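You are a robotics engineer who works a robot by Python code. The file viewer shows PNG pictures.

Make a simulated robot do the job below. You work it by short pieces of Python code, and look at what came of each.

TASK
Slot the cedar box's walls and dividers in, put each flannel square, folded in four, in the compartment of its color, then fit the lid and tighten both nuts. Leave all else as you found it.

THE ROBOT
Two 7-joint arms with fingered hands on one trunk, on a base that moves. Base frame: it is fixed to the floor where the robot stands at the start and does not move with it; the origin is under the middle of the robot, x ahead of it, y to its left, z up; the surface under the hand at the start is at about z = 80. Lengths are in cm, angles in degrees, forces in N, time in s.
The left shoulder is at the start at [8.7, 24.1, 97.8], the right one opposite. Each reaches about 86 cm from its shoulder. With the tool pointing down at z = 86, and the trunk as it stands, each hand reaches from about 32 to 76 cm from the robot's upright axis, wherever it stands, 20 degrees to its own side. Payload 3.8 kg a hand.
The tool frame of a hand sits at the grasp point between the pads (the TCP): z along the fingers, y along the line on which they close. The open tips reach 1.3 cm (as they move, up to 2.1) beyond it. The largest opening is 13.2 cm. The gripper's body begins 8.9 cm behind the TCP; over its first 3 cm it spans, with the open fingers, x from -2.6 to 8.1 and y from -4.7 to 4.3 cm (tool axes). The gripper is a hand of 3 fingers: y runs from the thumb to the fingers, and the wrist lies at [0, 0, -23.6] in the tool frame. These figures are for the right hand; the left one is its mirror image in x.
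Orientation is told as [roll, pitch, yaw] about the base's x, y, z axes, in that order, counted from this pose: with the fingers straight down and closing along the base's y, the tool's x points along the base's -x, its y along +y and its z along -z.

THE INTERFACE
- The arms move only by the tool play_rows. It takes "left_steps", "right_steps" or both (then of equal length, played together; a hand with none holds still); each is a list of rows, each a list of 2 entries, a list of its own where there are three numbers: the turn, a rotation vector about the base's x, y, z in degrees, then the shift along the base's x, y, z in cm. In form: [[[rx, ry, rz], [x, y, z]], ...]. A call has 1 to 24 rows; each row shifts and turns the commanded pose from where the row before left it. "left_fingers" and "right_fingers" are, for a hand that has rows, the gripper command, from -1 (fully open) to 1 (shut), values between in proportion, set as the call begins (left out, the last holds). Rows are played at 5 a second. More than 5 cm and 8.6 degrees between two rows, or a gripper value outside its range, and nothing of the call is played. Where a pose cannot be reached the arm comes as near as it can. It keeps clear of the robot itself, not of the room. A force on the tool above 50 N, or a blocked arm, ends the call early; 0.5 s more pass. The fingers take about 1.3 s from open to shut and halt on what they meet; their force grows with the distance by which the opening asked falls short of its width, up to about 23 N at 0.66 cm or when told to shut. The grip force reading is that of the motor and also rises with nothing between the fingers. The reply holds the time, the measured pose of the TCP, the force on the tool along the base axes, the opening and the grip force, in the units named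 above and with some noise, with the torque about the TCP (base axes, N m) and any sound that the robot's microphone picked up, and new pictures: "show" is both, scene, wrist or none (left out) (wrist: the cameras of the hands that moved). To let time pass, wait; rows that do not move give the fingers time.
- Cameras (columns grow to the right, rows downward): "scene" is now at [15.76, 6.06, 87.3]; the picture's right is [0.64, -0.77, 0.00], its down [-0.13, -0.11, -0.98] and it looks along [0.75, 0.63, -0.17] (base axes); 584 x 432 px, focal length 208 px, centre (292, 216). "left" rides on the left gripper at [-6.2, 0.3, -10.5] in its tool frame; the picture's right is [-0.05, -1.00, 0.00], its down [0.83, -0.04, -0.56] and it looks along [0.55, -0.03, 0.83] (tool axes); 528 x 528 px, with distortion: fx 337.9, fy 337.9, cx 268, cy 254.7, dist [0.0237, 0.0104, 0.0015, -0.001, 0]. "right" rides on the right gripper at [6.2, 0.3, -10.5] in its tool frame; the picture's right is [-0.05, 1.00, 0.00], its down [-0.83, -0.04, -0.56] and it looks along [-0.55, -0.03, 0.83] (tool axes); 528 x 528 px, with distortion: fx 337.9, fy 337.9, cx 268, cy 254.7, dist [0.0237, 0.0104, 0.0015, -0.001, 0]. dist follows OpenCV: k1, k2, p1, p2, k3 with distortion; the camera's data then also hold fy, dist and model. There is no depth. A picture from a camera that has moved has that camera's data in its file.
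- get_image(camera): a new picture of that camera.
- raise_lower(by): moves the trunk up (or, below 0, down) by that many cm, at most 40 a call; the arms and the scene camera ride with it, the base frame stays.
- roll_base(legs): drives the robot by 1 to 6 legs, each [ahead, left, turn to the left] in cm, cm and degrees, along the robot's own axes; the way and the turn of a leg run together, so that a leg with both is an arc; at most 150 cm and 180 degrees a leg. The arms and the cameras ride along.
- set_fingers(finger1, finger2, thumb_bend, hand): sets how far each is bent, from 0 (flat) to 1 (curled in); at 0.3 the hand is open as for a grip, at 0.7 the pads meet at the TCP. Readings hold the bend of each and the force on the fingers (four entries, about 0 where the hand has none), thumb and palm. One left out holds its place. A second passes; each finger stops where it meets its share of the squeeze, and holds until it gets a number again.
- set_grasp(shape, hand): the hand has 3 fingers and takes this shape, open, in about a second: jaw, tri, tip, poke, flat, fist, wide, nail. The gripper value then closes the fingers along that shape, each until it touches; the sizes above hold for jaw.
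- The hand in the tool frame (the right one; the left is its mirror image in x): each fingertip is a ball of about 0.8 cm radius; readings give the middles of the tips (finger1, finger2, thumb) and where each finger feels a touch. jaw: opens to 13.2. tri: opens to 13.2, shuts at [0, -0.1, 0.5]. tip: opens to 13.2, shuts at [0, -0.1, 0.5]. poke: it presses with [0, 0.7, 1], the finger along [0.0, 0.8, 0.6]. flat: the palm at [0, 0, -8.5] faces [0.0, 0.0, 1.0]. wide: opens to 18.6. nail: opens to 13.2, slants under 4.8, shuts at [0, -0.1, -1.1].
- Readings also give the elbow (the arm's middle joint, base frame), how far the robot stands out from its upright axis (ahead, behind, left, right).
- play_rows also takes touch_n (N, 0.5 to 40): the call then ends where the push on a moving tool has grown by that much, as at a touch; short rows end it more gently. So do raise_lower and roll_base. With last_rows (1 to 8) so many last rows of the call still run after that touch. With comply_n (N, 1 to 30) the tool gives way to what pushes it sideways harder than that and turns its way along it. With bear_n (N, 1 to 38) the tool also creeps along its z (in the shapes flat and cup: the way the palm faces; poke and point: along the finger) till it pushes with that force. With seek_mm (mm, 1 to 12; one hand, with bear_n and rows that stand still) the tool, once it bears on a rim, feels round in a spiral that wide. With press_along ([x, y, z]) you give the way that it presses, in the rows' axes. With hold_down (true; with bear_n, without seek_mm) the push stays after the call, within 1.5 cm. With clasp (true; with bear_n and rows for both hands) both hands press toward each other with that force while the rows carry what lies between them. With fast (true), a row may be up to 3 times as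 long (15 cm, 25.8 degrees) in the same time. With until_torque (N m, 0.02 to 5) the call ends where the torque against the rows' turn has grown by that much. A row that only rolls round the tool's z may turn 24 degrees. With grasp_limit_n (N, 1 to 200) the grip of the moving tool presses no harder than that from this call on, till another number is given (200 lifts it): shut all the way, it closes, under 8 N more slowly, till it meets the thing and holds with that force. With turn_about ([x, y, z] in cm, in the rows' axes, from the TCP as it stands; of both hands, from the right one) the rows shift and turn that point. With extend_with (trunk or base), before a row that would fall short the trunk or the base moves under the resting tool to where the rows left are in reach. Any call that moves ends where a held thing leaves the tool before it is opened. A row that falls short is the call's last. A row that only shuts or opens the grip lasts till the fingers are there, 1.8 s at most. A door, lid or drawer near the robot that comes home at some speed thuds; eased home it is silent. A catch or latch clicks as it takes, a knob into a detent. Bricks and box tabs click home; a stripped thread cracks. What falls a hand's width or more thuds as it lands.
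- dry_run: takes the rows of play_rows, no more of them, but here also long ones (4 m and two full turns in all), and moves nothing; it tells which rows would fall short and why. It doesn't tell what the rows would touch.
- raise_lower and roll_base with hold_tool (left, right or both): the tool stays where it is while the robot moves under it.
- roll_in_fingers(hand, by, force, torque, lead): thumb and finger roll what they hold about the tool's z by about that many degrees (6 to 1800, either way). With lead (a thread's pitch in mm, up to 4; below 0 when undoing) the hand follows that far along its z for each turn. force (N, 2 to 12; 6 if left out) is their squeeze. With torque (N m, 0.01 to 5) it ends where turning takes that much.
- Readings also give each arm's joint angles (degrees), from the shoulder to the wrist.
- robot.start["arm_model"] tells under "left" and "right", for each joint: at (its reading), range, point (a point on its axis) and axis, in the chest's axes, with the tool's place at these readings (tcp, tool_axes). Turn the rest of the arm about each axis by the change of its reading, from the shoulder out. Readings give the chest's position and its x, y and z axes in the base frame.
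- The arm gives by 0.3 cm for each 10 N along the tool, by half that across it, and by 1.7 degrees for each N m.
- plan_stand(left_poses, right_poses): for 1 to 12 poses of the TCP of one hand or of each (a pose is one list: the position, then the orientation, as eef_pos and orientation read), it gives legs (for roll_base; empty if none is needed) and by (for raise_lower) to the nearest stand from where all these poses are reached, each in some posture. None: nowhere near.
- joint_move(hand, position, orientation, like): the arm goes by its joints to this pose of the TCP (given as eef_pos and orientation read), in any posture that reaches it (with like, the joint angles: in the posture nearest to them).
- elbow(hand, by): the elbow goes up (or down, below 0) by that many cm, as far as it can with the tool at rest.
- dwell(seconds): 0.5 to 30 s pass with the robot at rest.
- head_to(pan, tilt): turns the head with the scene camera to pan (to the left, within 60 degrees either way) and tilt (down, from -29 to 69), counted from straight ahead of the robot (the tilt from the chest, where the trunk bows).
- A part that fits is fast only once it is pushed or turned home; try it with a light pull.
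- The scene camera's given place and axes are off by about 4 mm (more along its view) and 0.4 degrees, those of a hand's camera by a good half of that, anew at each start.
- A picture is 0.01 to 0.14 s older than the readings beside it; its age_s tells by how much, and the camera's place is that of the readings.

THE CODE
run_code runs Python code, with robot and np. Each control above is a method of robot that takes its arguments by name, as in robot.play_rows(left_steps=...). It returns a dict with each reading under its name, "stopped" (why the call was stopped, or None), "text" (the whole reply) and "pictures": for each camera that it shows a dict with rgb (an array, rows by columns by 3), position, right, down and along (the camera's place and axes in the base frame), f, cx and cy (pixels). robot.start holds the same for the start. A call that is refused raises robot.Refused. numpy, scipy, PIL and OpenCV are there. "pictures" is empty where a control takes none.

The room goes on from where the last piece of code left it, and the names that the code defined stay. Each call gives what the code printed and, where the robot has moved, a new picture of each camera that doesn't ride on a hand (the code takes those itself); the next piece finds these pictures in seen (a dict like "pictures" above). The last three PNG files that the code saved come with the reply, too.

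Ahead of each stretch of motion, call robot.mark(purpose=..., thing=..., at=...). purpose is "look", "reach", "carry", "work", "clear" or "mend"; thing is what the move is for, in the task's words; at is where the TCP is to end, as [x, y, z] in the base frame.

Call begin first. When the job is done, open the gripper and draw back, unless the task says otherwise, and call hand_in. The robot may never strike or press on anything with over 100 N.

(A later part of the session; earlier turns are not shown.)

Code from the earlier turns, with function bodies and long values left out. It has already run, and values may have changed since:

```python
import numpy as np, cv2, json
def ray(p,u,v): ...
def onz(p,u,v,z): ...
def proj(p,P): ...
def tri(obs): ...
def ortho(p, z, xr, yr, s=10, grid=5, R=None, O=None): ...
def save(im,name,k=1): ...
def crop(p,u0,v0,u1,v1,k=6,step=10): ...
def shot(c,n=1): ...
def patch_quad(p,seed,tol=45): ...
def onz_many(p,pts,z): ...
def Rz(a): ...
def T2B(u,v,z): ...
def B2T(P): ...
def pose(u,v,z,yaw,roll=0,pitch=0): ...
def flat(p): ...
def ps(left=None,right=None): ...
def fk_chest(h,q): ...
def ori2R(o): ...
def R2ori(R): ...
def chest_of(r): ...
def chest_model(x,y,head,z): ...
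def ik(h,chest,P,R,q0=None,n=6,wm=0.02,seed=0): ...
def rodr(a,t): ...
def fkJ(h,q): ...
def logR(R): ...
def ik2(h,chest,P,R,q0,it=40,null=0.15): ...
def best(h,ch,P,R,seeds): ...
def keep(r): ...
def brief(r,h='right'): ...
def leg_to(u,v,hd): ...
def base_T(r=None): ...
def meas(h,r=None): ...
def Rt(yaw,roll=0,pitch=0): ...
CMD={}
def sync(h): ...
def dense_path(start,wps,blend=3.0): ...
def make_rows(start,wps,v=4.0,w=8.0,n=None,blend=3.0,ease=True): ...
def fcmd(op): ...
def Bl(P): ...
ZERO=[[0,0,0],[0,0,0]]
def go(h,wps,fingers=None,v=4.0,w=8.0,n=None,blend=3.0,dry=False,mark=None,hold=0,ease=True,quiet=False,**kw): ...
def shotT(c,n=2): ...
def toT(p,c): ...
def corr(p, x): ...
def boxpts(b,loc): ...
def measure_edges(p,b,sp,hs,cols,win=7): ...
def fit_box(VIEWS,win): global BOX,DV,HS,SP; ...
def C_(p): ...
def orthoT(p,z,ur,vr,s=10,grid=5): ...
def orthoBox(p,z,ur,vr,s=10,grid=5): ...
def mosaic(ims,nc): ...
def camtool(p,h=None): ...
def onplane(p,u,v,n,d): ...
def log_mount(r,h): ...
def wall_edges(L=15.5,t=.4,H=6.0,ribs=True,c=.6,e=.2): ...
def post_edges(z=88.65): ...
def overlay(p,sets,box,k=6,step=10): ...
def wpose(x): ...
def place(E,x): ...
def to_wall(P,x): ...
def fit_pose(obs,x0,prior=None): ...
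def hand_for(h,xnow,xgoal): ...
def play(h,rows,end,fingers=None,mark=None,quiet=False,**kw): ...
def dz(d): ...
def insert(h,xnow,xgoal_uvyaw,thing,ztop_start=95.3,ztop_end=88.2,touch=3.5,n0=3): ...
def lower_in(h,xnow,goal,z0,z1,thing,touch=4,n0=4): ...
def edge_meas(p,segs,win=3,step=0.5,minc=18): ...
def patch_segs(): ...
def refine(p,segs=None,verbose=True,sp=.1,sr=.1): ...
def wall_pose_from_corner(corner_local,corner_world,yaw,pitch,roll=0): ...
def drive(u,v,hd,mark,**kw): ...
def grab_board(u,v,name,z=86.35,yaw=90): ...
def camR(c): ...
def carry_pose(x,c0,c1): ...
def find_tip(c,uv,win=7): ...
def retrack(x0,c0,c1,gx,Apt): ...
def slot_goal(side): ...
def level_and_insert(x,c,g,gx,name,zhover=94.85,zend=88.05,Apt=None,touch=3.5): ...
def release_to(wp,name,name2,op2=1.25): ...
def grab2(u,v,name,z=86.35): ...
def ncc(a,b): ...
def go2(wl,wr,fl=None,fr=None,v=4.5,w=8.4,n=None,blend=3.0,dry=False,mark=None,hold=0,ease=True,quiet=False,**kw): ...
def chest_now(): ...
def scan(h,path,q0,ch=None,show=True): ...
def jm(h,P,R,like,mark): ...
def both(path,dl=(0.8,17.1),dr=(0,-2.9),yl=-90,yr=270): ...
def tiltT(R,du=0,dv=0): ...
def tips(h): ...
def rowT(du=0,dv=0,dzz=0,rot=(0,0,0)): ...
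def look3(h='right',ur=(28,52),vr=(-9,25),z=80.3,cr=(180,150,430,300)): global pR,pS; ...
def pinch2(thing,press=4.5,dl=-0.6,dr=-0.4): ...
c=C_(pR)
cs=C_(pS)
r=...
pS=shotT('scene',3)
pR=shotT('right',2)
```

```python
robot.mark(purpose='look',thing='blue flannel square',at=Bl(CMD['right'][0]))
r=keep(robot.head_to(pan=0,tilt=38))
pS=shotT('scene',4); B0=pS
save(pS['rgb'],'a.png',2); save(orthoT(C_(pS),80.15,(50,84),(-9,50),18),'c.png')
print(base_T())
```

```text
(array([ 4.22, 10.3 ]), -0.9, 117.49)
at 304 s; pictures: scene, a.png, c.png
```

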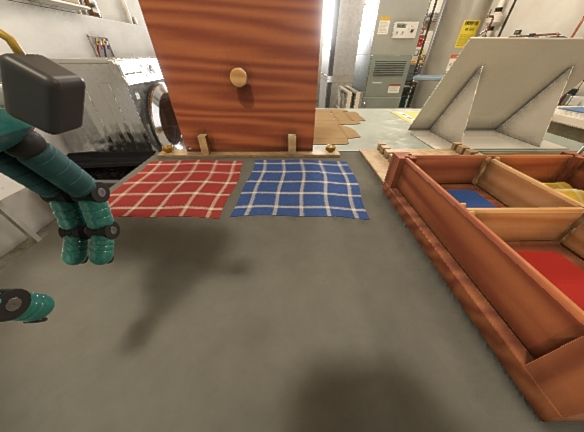

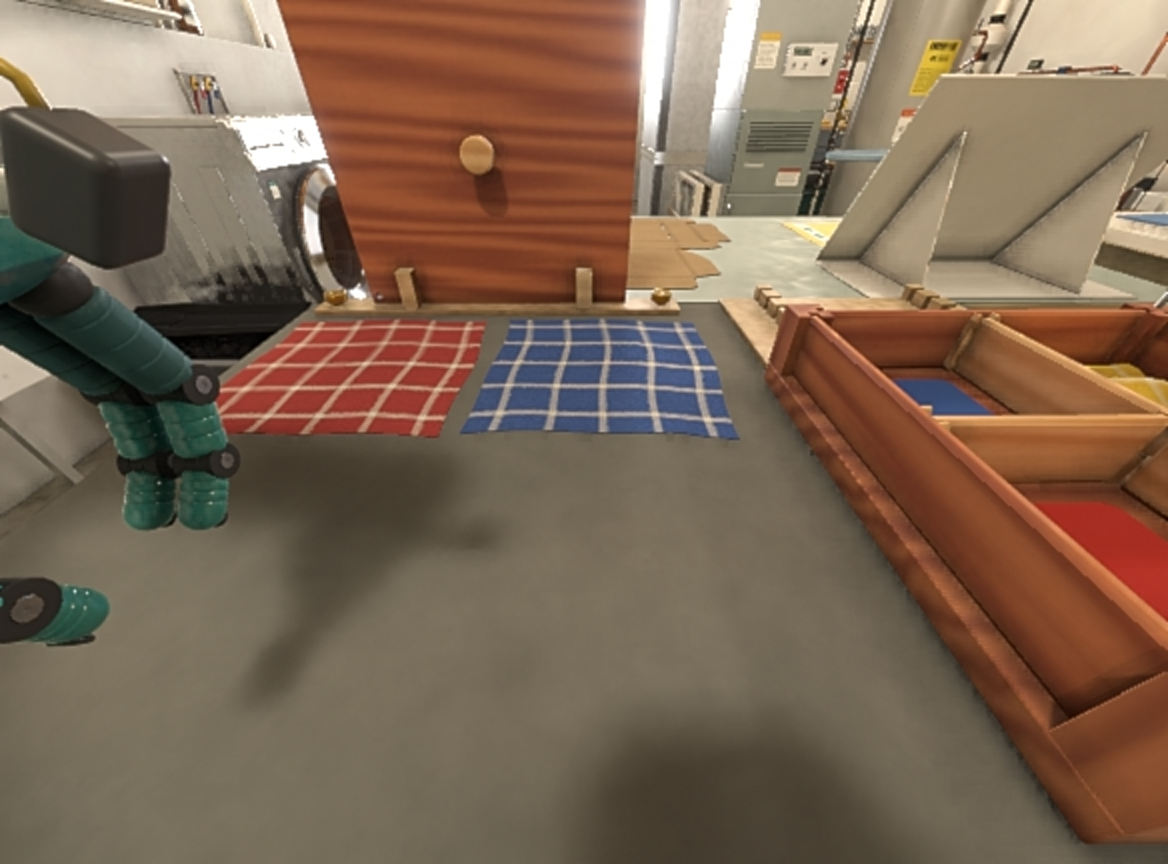

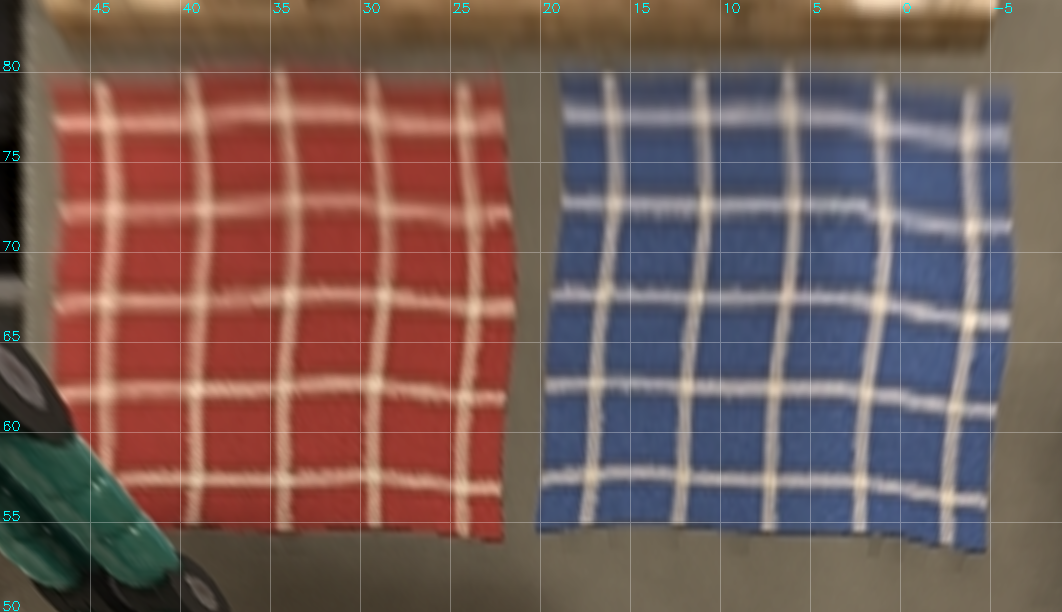

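```python
RRb=tiltT(Rt(266.7),dv=-0.6); RLb=tiltT(Rt(-93.3),dv=-0.6)
wr=[((54,-14,97.5),Rt(228)),((64.5,-3.5,89),Rt(262)),((65.8,-2.9,82.2),RRb)]
wl=[((52,21,92),Rt(-92)),((65.5,16.6,88),Rt(-93)),((66.9,16.3,82.2),RLb)]
print(go2(wl,wr,dry=True,blend=4))
print(ps(left=[pose(66.9,16.3,81.4,-93),pose(65.5,16.3,95.5,-90),pose(49,16.3,82.5,-90)],right=[pose(65.8,-2.9,81.4,267),pose(65.5,-2.9,95.5,270),pose(49,-2.9,82.5,270)]))
```

```text
13 rows: every row is in reach
True
legs: [[7.5, 0.0, 0.0]]
by: -10.0
at 304 s; pictures: scene
```

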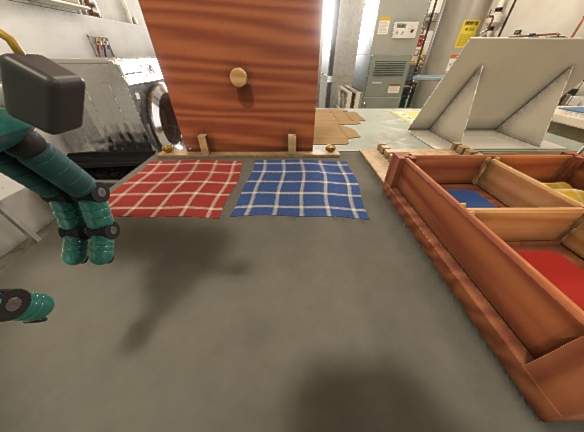

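```python
r=drive(9.3,10.3,-0.9,('reach','blue flannel square'))
wr=[((56,-14,97.5),Rt(228)),((64.5,-3.5,89),Rt(262)),((65.8,-2.9,82.2),RRb)]
wl=[((55,21,91),Rt(-92)),((65.5,16.6,88),Rt(-93)),((66.9,16.3,82.2),RLb)]
if go2(wl,wr,dry=True,blend=4):
    r=go2(wl,wr,fl=fcmd(4.6),fr=fcmd(4.6),blend=4,mark=('reach','blue flannel square'),hold=1)
    print(tips('left'),tips('right'))
    pS=shotT('scene',2); pR=shotT('right',2); pL=shotT('left',2)
    save(np.hstack([pL['rgb'],pR['rgb']]),'b.png'); save(np.hstack([orthoT(C_(pL),80.15,(56,78),(6,22),25),orthoT(C_(pR),80.15,(56,78),(-9,7),25)]),'c.png')
```

```text
leg [5.07, 0.08, 0.0] -> (array([ 9.  , 10.36]), -1.1, 117.48) None
12 rows: every row is in reach
t=308.1 left T-pos [66.97 16.4  82.16] T-ori [  0.5   0.  -93.3] F [-0.2  0.5  0.1] Tq [-0.02  0.03  0.01] open 4.48 grip 0.2 q [92.2, 27.5, -90.8, 56.3, -83.8, 71.1, -135.2] stopped None
   >> left joints allow a turn about the tool's z of: [30.0, -310.0] | right joints allow a turn about the tool's z of: [300.0, -40.0]
t=308.1 right T-pos [65.72 -2.95 82.38] T-ori [  0.3  -0.1 -93.4] F [-0.3  0.3 -0.1] Tq [-0.01  0.   -0.01] open 4.59 grip 0.0 q [84.1, 34.8, -77.2, 64.8, -95.8, 77.8, -130.4] stopped None
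   >> left joints allow a turn about the tool's z of: [30.0, -310.0] | right joints allow a turn about the tool's z of: [300.0, -40.0]
[[70.01 15.   81.64]
 [70.13 17.4  81.63]
 [63.79 16.54 81.71]] [[68.97 -1.96 81.82]
 [68.73 -4.37 81.79]
 [62.5  -2.76 81.9 ]]
at 308 s; pictures: scene, b.png, c.png
```

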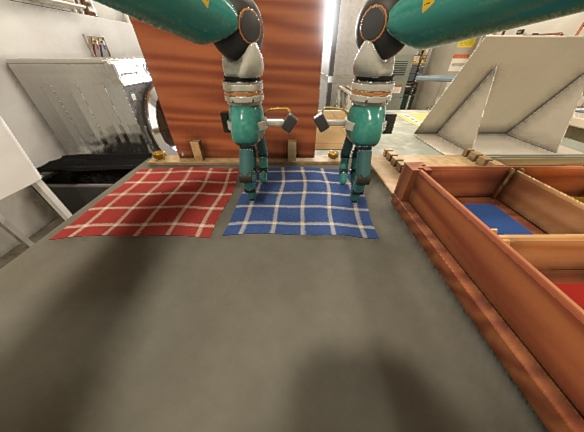

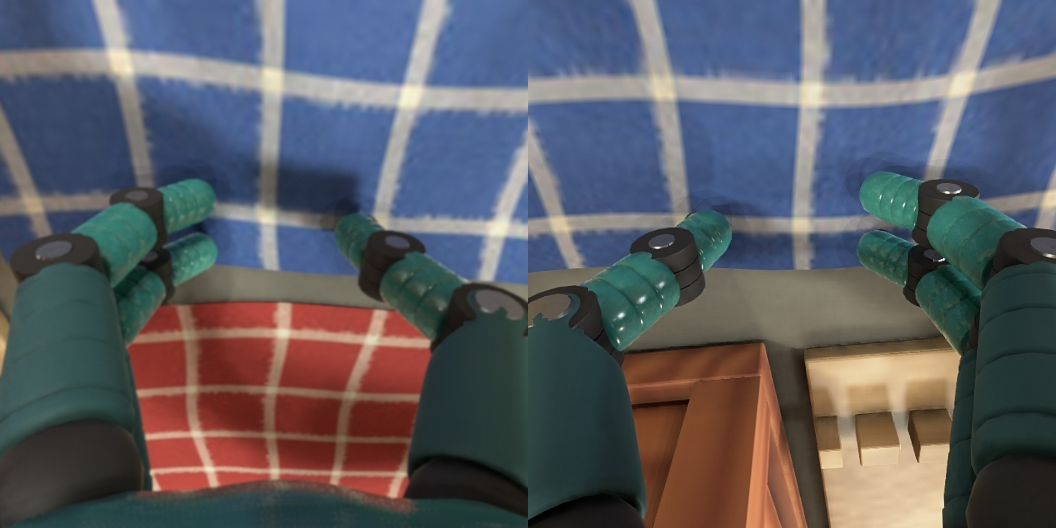

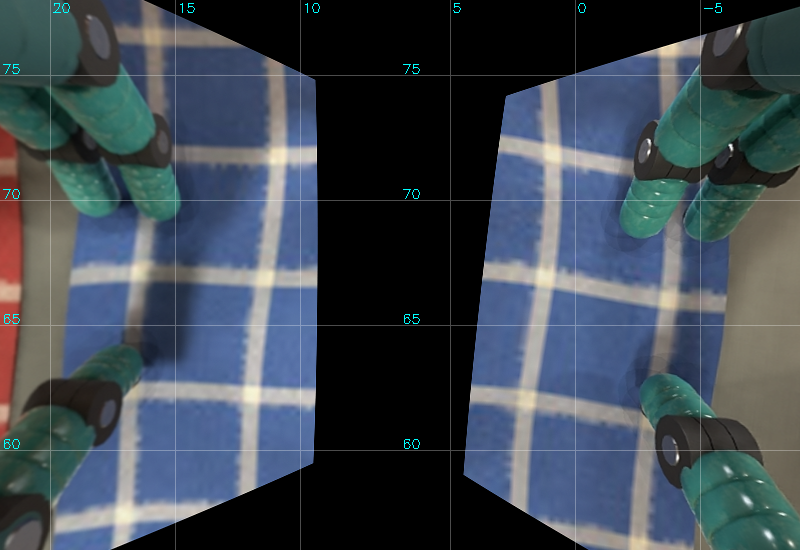

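```python
robot.mark(purpose='reach',thing='blue flannel square',at=Bl((65.8,-2.9,81.4)))
r=keep(robot.play_rows(left_steps=[rowT(0,0,-0.3,rot=(0,-0.2,0))]*2+[ZERO]*4,right_steps=[rowT(0,0,-0.4,rot=(0,-0.3,0))]*2+[ZERO]*4,bear_n=3))
brief(r,'left');brief(r,'right'); print(tips('left'),tips('right'),r.get('left_mean force'),r.get('right_mean force'))
```

```text
t=309.6 left T-pos [67.11 16.41 81.46] T-ori [  1.    0.  -93.2] F [-0.5  0.2  2. ] Tq [ 0.   -0.01 -0.02] open 4.52 grip 0.1 q [91.7, 27.4, -91.0, 56.5, -84.5, 70.2, -134.7] stopped None
   >> left joints allow a turn about the tool's z of: [30.0, -310.0] | right joints allow a turn about the tool's z of: [320.0, -40.0]
t=309.6 right T-pos [65.77 -2.98 81.56] T-ori [  0.8   0.1 -93.4] F [-0.3 -0.7  4.4] Tq [0.02 0.16 0.  ] open 4.58 grip 0.1 q [83.5, 34.6, -77.5, 64.6, -96.5, 76.8, -130.3] stopped None
   >> left joints allow a turn about the tool's z of: [30.0, -310.0] | right joints allow a turn about the tool's z of: [320.0, -40.0]
[[70.15 15.01 80.96]
 [70.28 17.39 80.95]
 [63.92 16.56 80.97]] [[69.02 -1.99 81.04]
 [68.79 -4.4  80.99]
 [62.55 -2.79 81.05]] [-0.23, 0.14, 5.47] [0.49, -0.44, 5.41]
at 310 s; pictures: scene
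```

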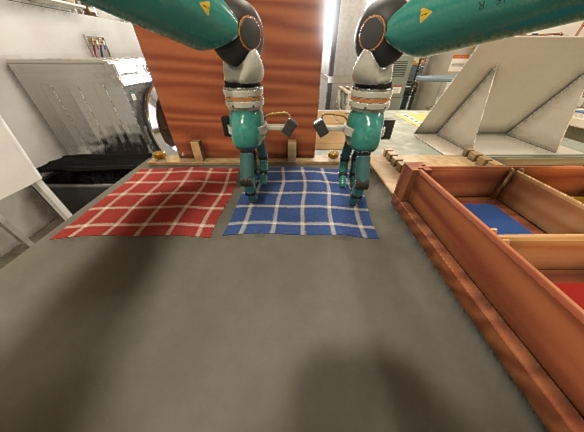

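```python
r=keep(robot.play_rows(left_steps=[ZERO]*4,right_steps=[rowT(rot=(0,0.15,0))]*2+[ZERO]*2,left_fingers=fcmd(2.4),right_fingers=fcmd(2.4),bear_n=3))
brief(r,'left');brief(r,'right'); print(r['left_fingertips'],r['right_fingertips'])
pS=shotT('scene',3); pR=shotT('right',2); pL=shotT('left',2)
save(np.hstack([pL['rgb'],pR['rgb']]),'b.png',1.3); save(crop(pS,210,150,400,250,6),'a.png')
```

```text
t=310.8 left T-pos [66.9  16.37 81.47] T-ori [  1.    0.  -93.3] F [-0.1  0.6  1.4] Tq [-0.01  0.    0.02] open 1.14 grip 21.9 q [91.7, 27.5, -91.1, 56.6, -84.6, 70.1, -134.7] stopped stopped in row 4 (right hand): the held thing left the tool; the commanded pose is now the measured one
   >> left joints allow a turn about the tool's z of: [30.0, -310.0] | right joints allow a turn about the tool's z of: [300.0, -40.0] | stopped in row 4 (right hand): the held thing left the tool; the commanded pose is now the measured one
t=310.8 right T-pos [65.77 -2.98 81.54] T-ori [  1.    0.  -93.6] F [-0.3 -0.3  0.5] Tq [0.02 0.   0.  ] open 1.38 grip 21.8 q [83.4, 34.7, -77.5, 65.0, -96.6, 76.6, -130.0] stopped stopped in row 4 (right hand): the held thing left the tool; the commanded pose is now the measured one
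   >> left joints allow a turn about the tool's z of: [30.0, -310.0] | right joints allow a turn about the tool's z of: [300.0, -40.0] | stopped in row 4 (right hand): the held thing left the tool; the commanded pose is now the measured one
[[-1.24, 0.43, 0.01], [1.2, 0.37, 0.01], [-0.03, -0.08, -0.36]] [[1.18, 0.71, 0.1], [-1.21, 0.69, 0.09], [-0.02, -0.12, -0.27]]
at 312 s; pictures: scene, b.png, a.png
```

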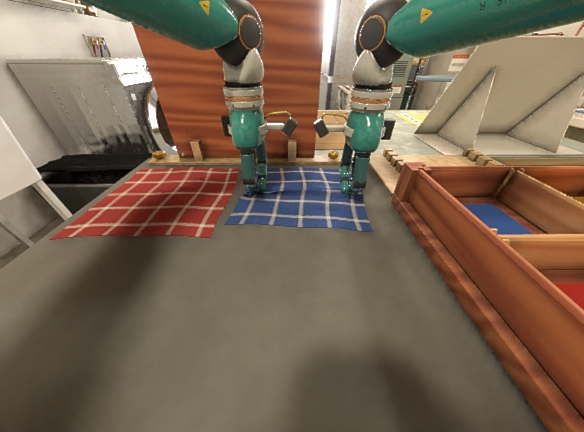

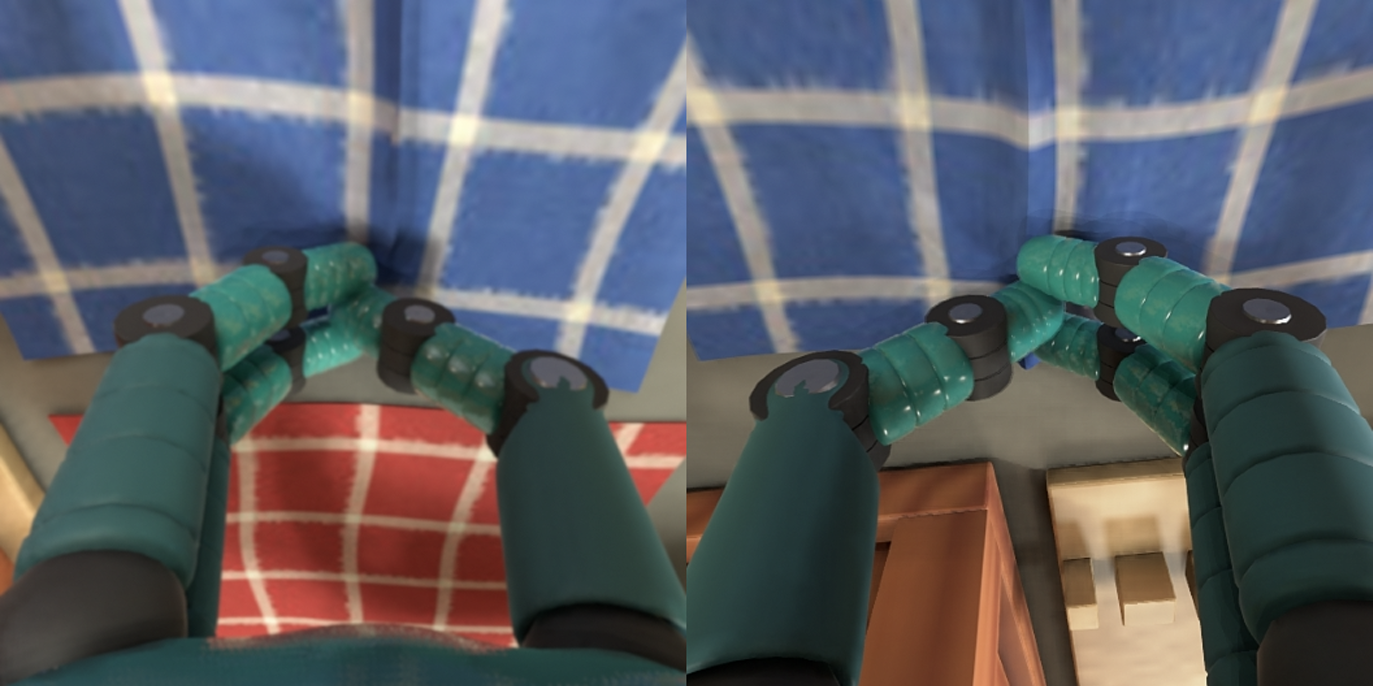

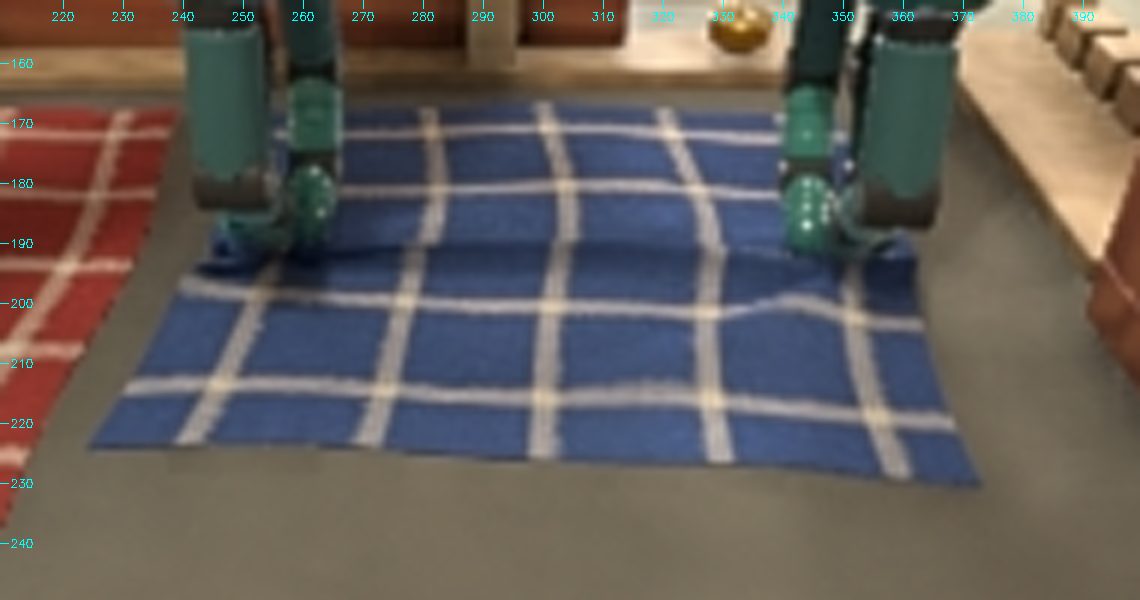

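```python
sync('left');sync('right')
RRb=tiltT(Rt(266.7),dv=-0.8); RLb=tiltT(Rt(-93.3),dv=-0.8)
wl=[((67.1,16.35,82.5),RLb),((67.9,16.3,82.5),RLb),((67.95,16.3,81.9),RLb)]
wr=[((65.9,-2.9,82.6),RRb),((66.8,-2.95,82.6),RRb),((66.85,-2.95,81.9),RRb)]
robot.mark(purpose='mend',thing='blue flannel square',at=Bl((66.85,-2.95,81.4)))
r=go2(wl,wr,fl=fcmd(4.6),fr=fcmd(4.6),n=6,blend=0.4,quiet=True)
r=keep(robot.play_rows(left_steps=[rowT(0,0,-0.2)]*2+[ZERO]*4,right_steps=[rowT(0,0,-0.2)]*2+[ZERO]*4,bear_n=6))
brief(r,'left');brief(r,'right'); print(tips('left'),tips('right'),r.get('left_mean force'),r.get('right_mean force'))
pS=shotT('scene',3); pR=shotT('right',2); pL=shotT('left',2)
save(np.hstack([pL['rgb'],pR['rgb']]),'b.png',1.3); save(crop(pS,210,150,400,250,6),'a.png')
```

```text
t=314.8 left T-pos [68.04 16.14 81.47] T-ori [  0.8  -0.  -93.3] F [0.6 0.6 5.3] Tq [ 0.03  0.05 -0.01] open 4.52 grip 0.0 q [91.6, 25.3, -90.4, 51.4, -83.8, 71.0, -137.8] stopped None
   >> left joints allow a turn about the tool's z of: [30.0, -310.0] | right joints allow a turn about the tool's z of: [310.0, -30.0]
t=314.8 right T-pos [66.75 -3.   81.46] T-ori [  0.7   0.1 -93.1] F [ 0.9 -0.1  5.1] Tq [-0.04 -0.07 -0.01] open 4.57 grip 0.1 q [84.0, 32.6, -77.3, 60.0, -95.8, 76.9, -133.3] stopped None
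   >> left joints allow a turn about the tool's z of: [30.0, -310.0] | right joints allow a turn about the tool's z of: [310.0, -30.0]
[[71.12 14.68 81.02]
 [71.19 17.2  80.98]
 [64.9  16.3  81.01]] [[70.01 -1.98 80.94]
 [69.8  -4.31 80.96]
 [63.51 -2.84 81.05]] [-0.39, 0.46, 8.77] [0.25, -0.32, 8.11]
at 315 s; pictures: scene, b.png, a.png
```

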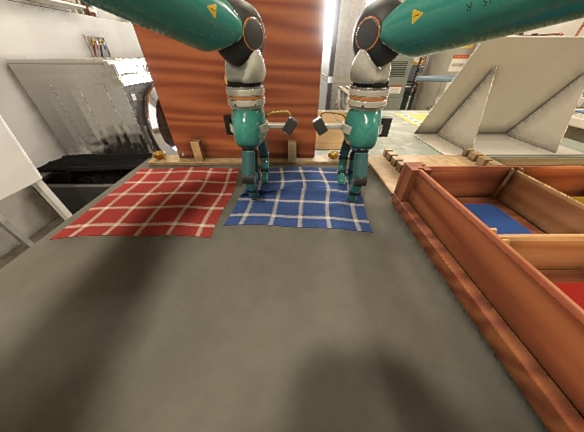

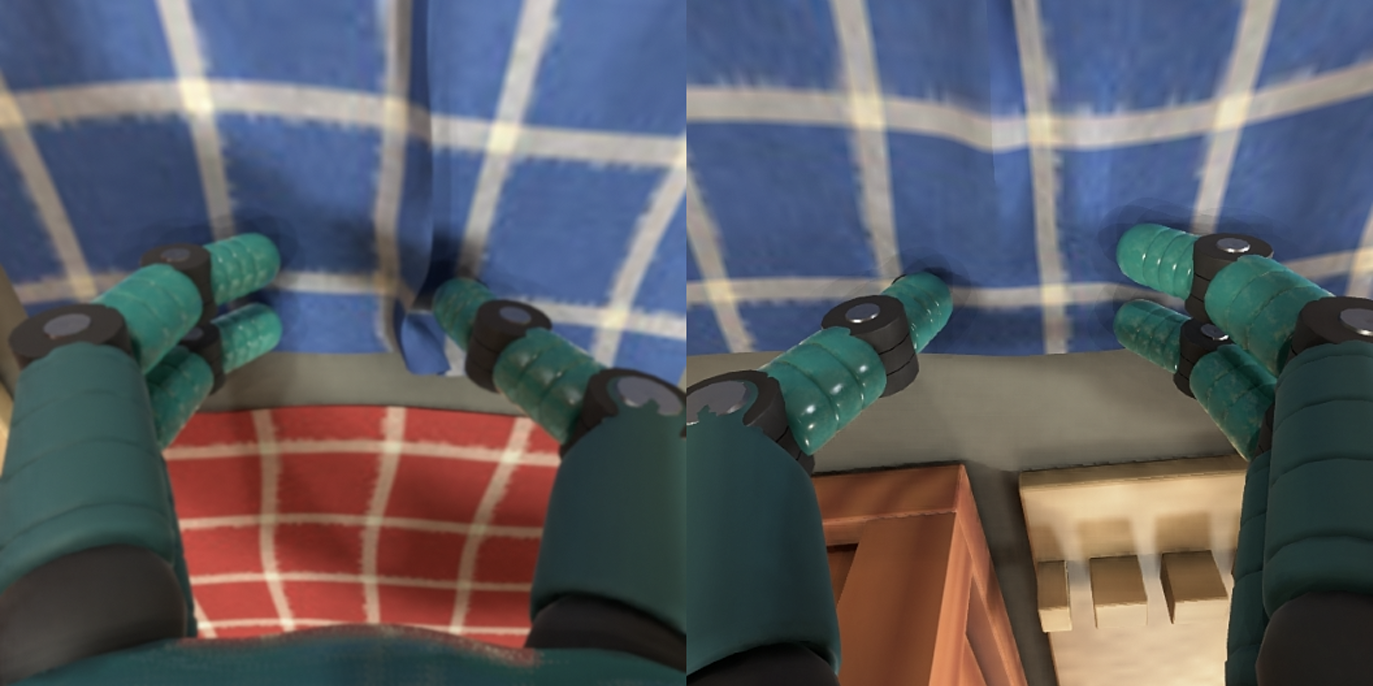

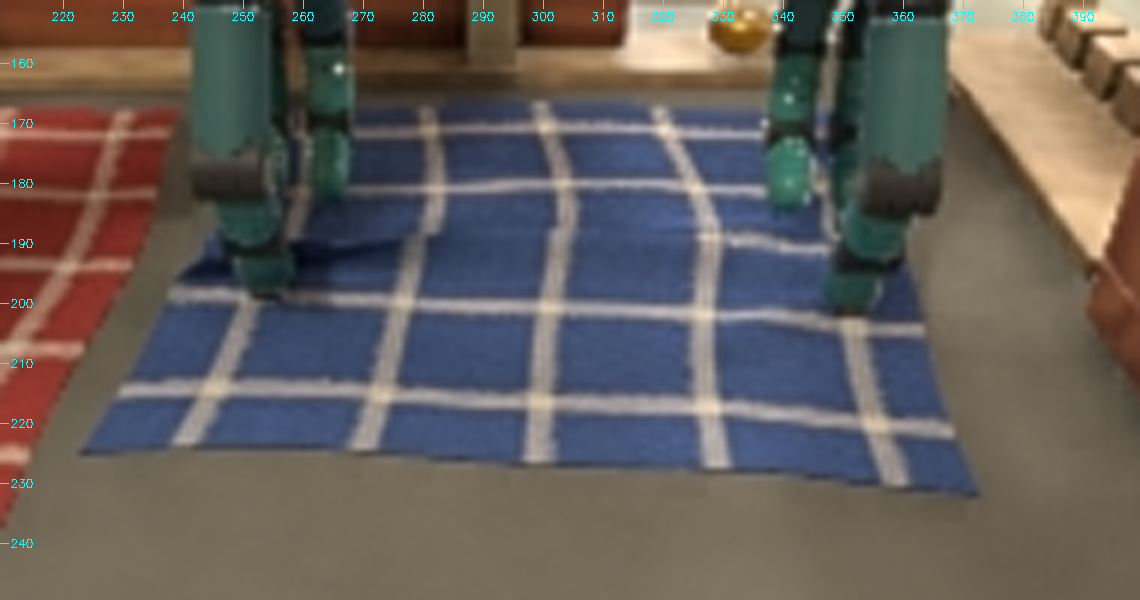

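```python
r=keep(robot.play_rows(left_steps=[ZERO]*10,right_steps=[ZERO]*10,left_fingers=1,right_fingers=1,bear_n=6,grasp_limit_n=9))
brief(r,'left');brief(r,'right'); print(r['left_fingertips'],r['right_fingertips']); sync('left');sync('right')
pS=shotT('scene',3); pR=shotT('right',2); pL=shotT('left',2)
save(np.hstack([pL['rgb'],pR['rgb']]),'b.png',1.3); save(crop(pS,210,150,400,250,6),'a.png')
```

```text
t=317.3 left T-pos [68.11 16.18 81.62] T-ori [  1.   -0.1 -93.3] F [-2.3  1.6  6.9] Tq [0.01 0.09 0.  ] open 0.0 grip 7.3 q [91.7, 25.4, -90.4, 51.6, -83.9, 70.9, -137.8] stopped None
   >> left joints allow a turn about the tool's z of: [30.0, -310.0] | right joints allow a turn about the tool's z of: [310.0, -30.0]
t=317.3 right T-pos [66.66 -2.94 81.38] T-ori [  0.6   0.1 -93.1] F [-1.9  0.5  4.1] Tq [-0.    0.04 -0.02] open 1.63 grip 9.0 q [83.9, 32.5, -77.3, 59.8, -95.8, 76.9, -133.4] stopped None
   >> left joints allow a turn about the tool's z of: [30.0, -310.0] | right joints allow a turn about the tool's z of: [310.0, -30.0]
[[-1.26, 0.65, 0.66], [1.17, 1.77, 0.42], [0.02, -0.67, 0.61]] [[1.21, 0.1, 0.37], [-1.2, 1.38, 0.39], [-0.08, -2.15, 0.35]]
at 318 s; pictures: scene, b.png, a.png
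```

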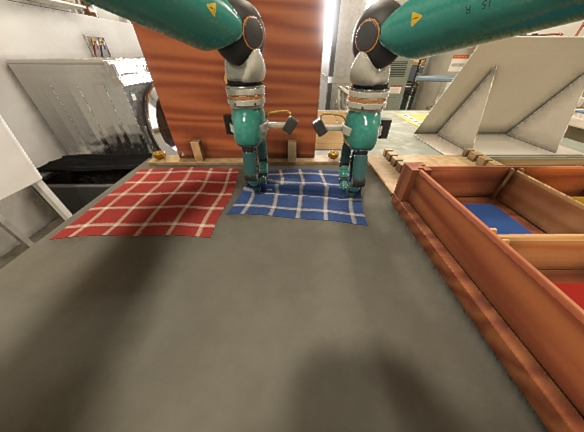

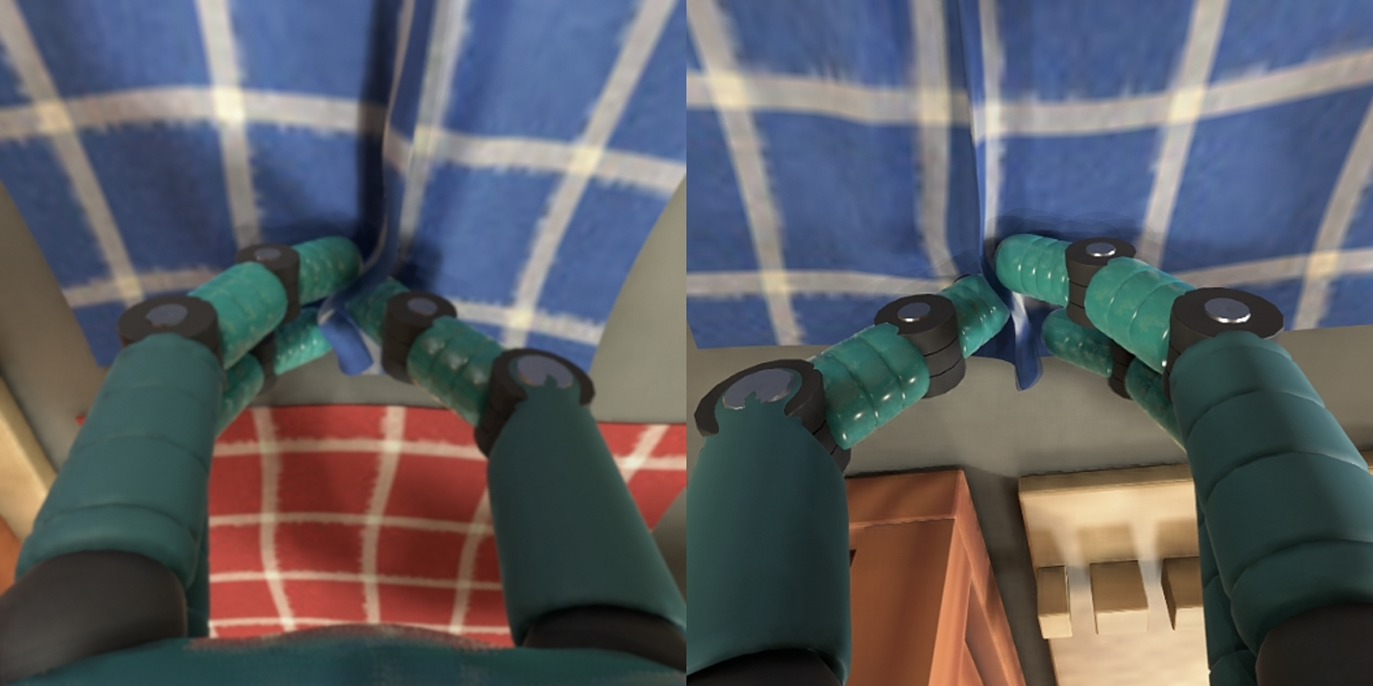

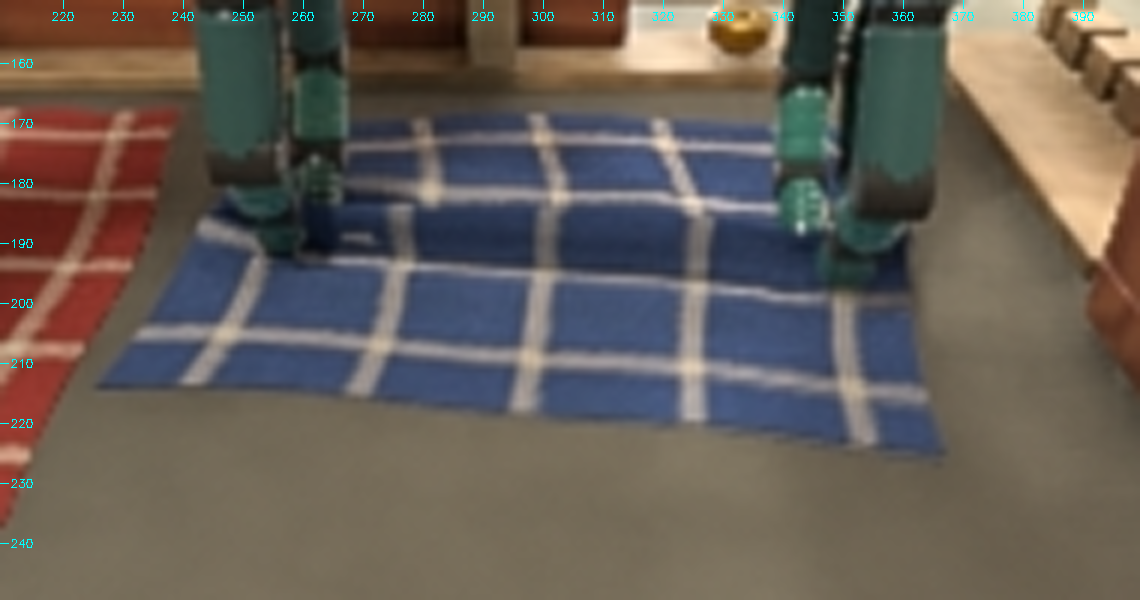

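```python
robot.mark(purpose='work',thing='blue flannel square',at=Bl((64.5,-2.8,94.3)))
r=keep(robot.play_rows(left_steps=[rowT(0,0,0.2)]*2+[ZERO]*1,right_steps=[rowT(0,0,0.2)]*2+[ZERO]*1,left_fingers=1,right_fingers=1,grasp_limit_n=16))
brief(r,'left');brief(r,'right'); print(r['left_fingertips'],r['right_fingertips']); sync('left');sync('right')
if not r['stopped']:
    wl=[((67.6,16.15,88),Rt(-93)),((64.7,16.15,94.3),Rt(-90))]
    wr=[((66.4,-2.85,88),Rt(267)),((64.5,-2.85,94.3),Rt(270))]
    r=go2(wl,wr,v=1.7,mark=('work','blue flannel square'))
pS=shotT('scene',3); pR=shotT('right',2); pL=shotT('left',2)
save(np.hstack([pL['rgb'],pR['rgb']]),'b.png',1.3); save(crop(pS,210,110,400,250,6),'a.png')
```

```text
t=319.3 left T-pos [68.11 16.26 81.64] T-ori [  1.   -0.1 -93.4] F [-0.5 -1.3  1.3] Tq [0.01 0.02 0.03] open 0.0 grip 16.0 q [91.7, 25.4, -90.4, 51.8, -83.9, 70.9, -137.6] stopped None
   >> left joints allow a turn about the tool's z of: [30.0, -310.0] | right joints allow a turn about the tool's z of: [310.0, -30.0]
t=319.3 right T-pos [66.77 -2.95 81.6 ] T-ori [  0.7   0.1 -93.1] F [0.4 2.3 0.2] Tq [ 0.01 -0.   -0.05] open 0.44 grip 16.0 q [84.0, 32.8, -77.3, 60.4, -95.8, 76.9, -133.1] stopped None
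   >> left joints allow a turn about the tool's z of: [30.0, -310.0] | right joints allow a turn about the tool's z of: [310.0, -30.0]
[[-1.25, 0.69, 0.68], [1.22, 1.02, 0.26], [-0.05, -0.4, 0.5]] [[1.2, -0.11, 0.42], [-1.13, 0.3, 0.21], [0.01, -1.2, 0.25]]
t=322.4 left T-pos [64.66 16.32 94.34] T-ori [ -0.5   0.2 -89.9] F [ 0.5 -1.9  0. ] Tq [-0.03  0.01  0.02] open 0.0 grip 16.4 q [102.0, 36.6, -86.6, 70.4, -79.3, 81.4, -125.0] stopped None
   >> left joints allow a turn about the tool's z of: [40.0, -320.0] | right joints allow a turn about the tool's z of: [300.0, -40.0]
t=322.4 right T-pos [64.49 -2.84 94.26] T-ori [ -0.3   0.  -90.1] F [0.6 0.8 0.5] Tq [-0.02 -0.01  0.01] open 0.44 grip 16.0 q [92.9, 41.8, -73.0, 74.2, -89.3, 88.7, -129.5] stopped None
   >> left joints allow a turn about the tool's z of: [40.0, -320.0] | right joints allow a turn about the tool's z of: [300.0, -40.0]
at 323 s; pictures: scene, b.png, a.png
```

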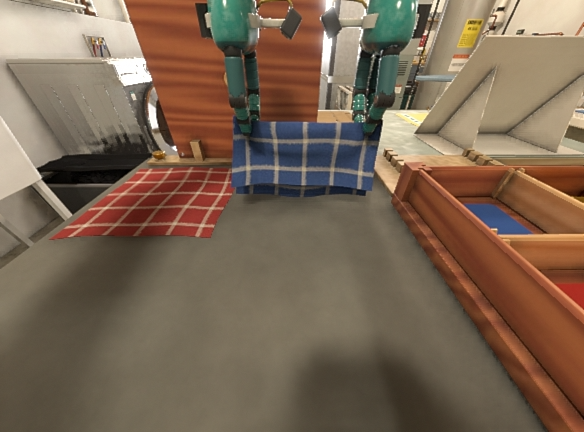

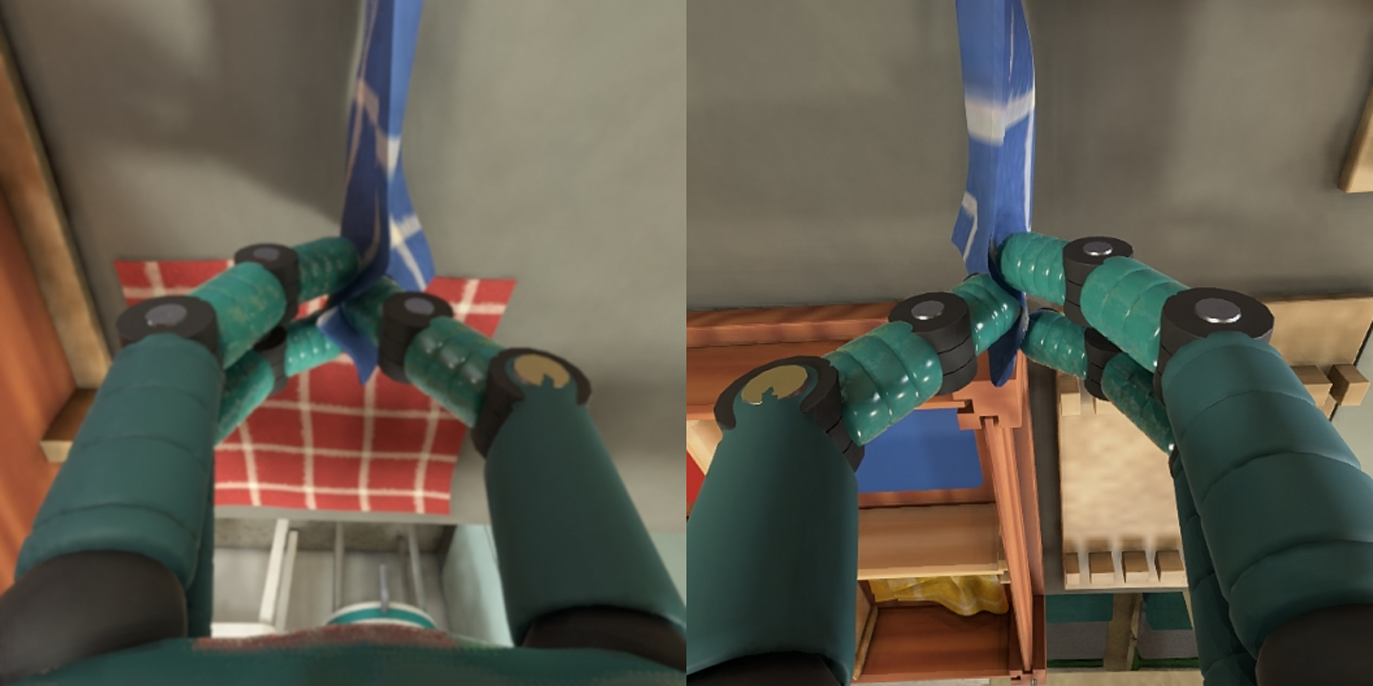

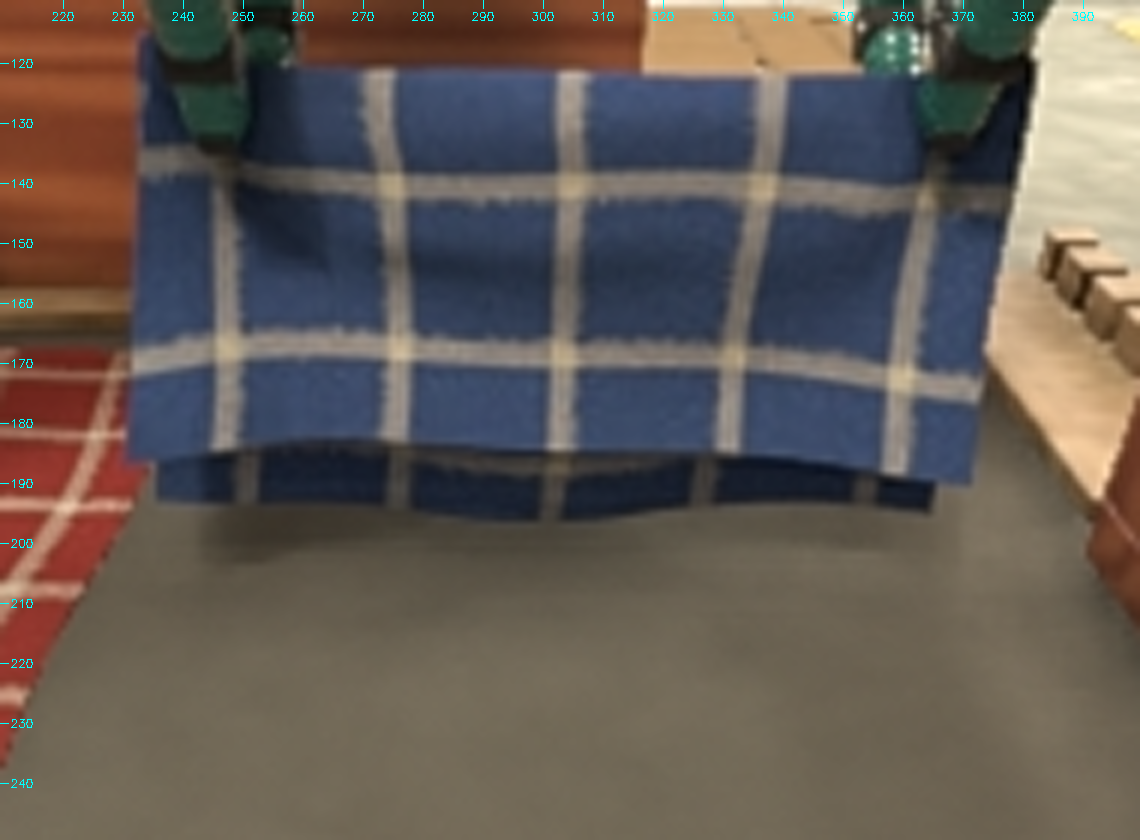

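```python
Rl=tiltT(Rt(-90),dv=2);Rr=tiltT(Rt(270),dv=2)
wl=[((60,16.1,91.6),Rt(-90)),((51,16.1,86.0),Rt(-90)),((45.5,16.1,82.4),Rl)]
wr=[((59.9,-2.8,91.6),Rt(270)),((50.9,-2.8,86.0),Rt(270)),((45.4,-2.8,82.4),Rr)]
if go2(wl,wr,v=1.9,dry=True):
    r=go2(wl,wr,v=1.9,mark=('work','blue flannel square'))
    pS=shotT('scene',3); pR=shotT('right',2); pL=shotT('left',2)
    save(np.hstack([pL['rgb'],pR['rgb']]),'b.png',1.3); save(orthoT(C_(pS),80.3,(38,62),(-10,24),25),'c.png')
```

```text
14 rows: every row is in reach
t=328.8 left T-pos [45.43 16.22 82.44] T-ori [ -2.5   0.1 -90. ] F [-1.2  0.4 -0.4] Tq [-0.01 -0.02 -0.03] open 0.0 grip 16.1 q [92.6, 42.9, -95.2, 112.9, -97.1, 68.0, -88.6] stopped None
   >> left joints allow a turn about the tool's z of: [80.0, -260.0] | right joints allow a turn about the tool's z of: [280.0, -70.0]
t=328.8 right T-pos [45.54 -2.69 82.31] T-ori [ -1.8   0.  -90.2] F [-0.3  0.   0.7] Tq [-0.01  0.02  0.01] open 0.42 grip 16.3 q [77.3, 51.5, -79.5, 116.9, -103.9, 79.5, -98.4] stopped None
   >> left joints allow a turn about the tool's z of: [80.0, -260.0] | right joints allow a turn about the tool's z of: [280.0, -70.0]
at 329 s; pictures: scene, b.png, c.png
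```

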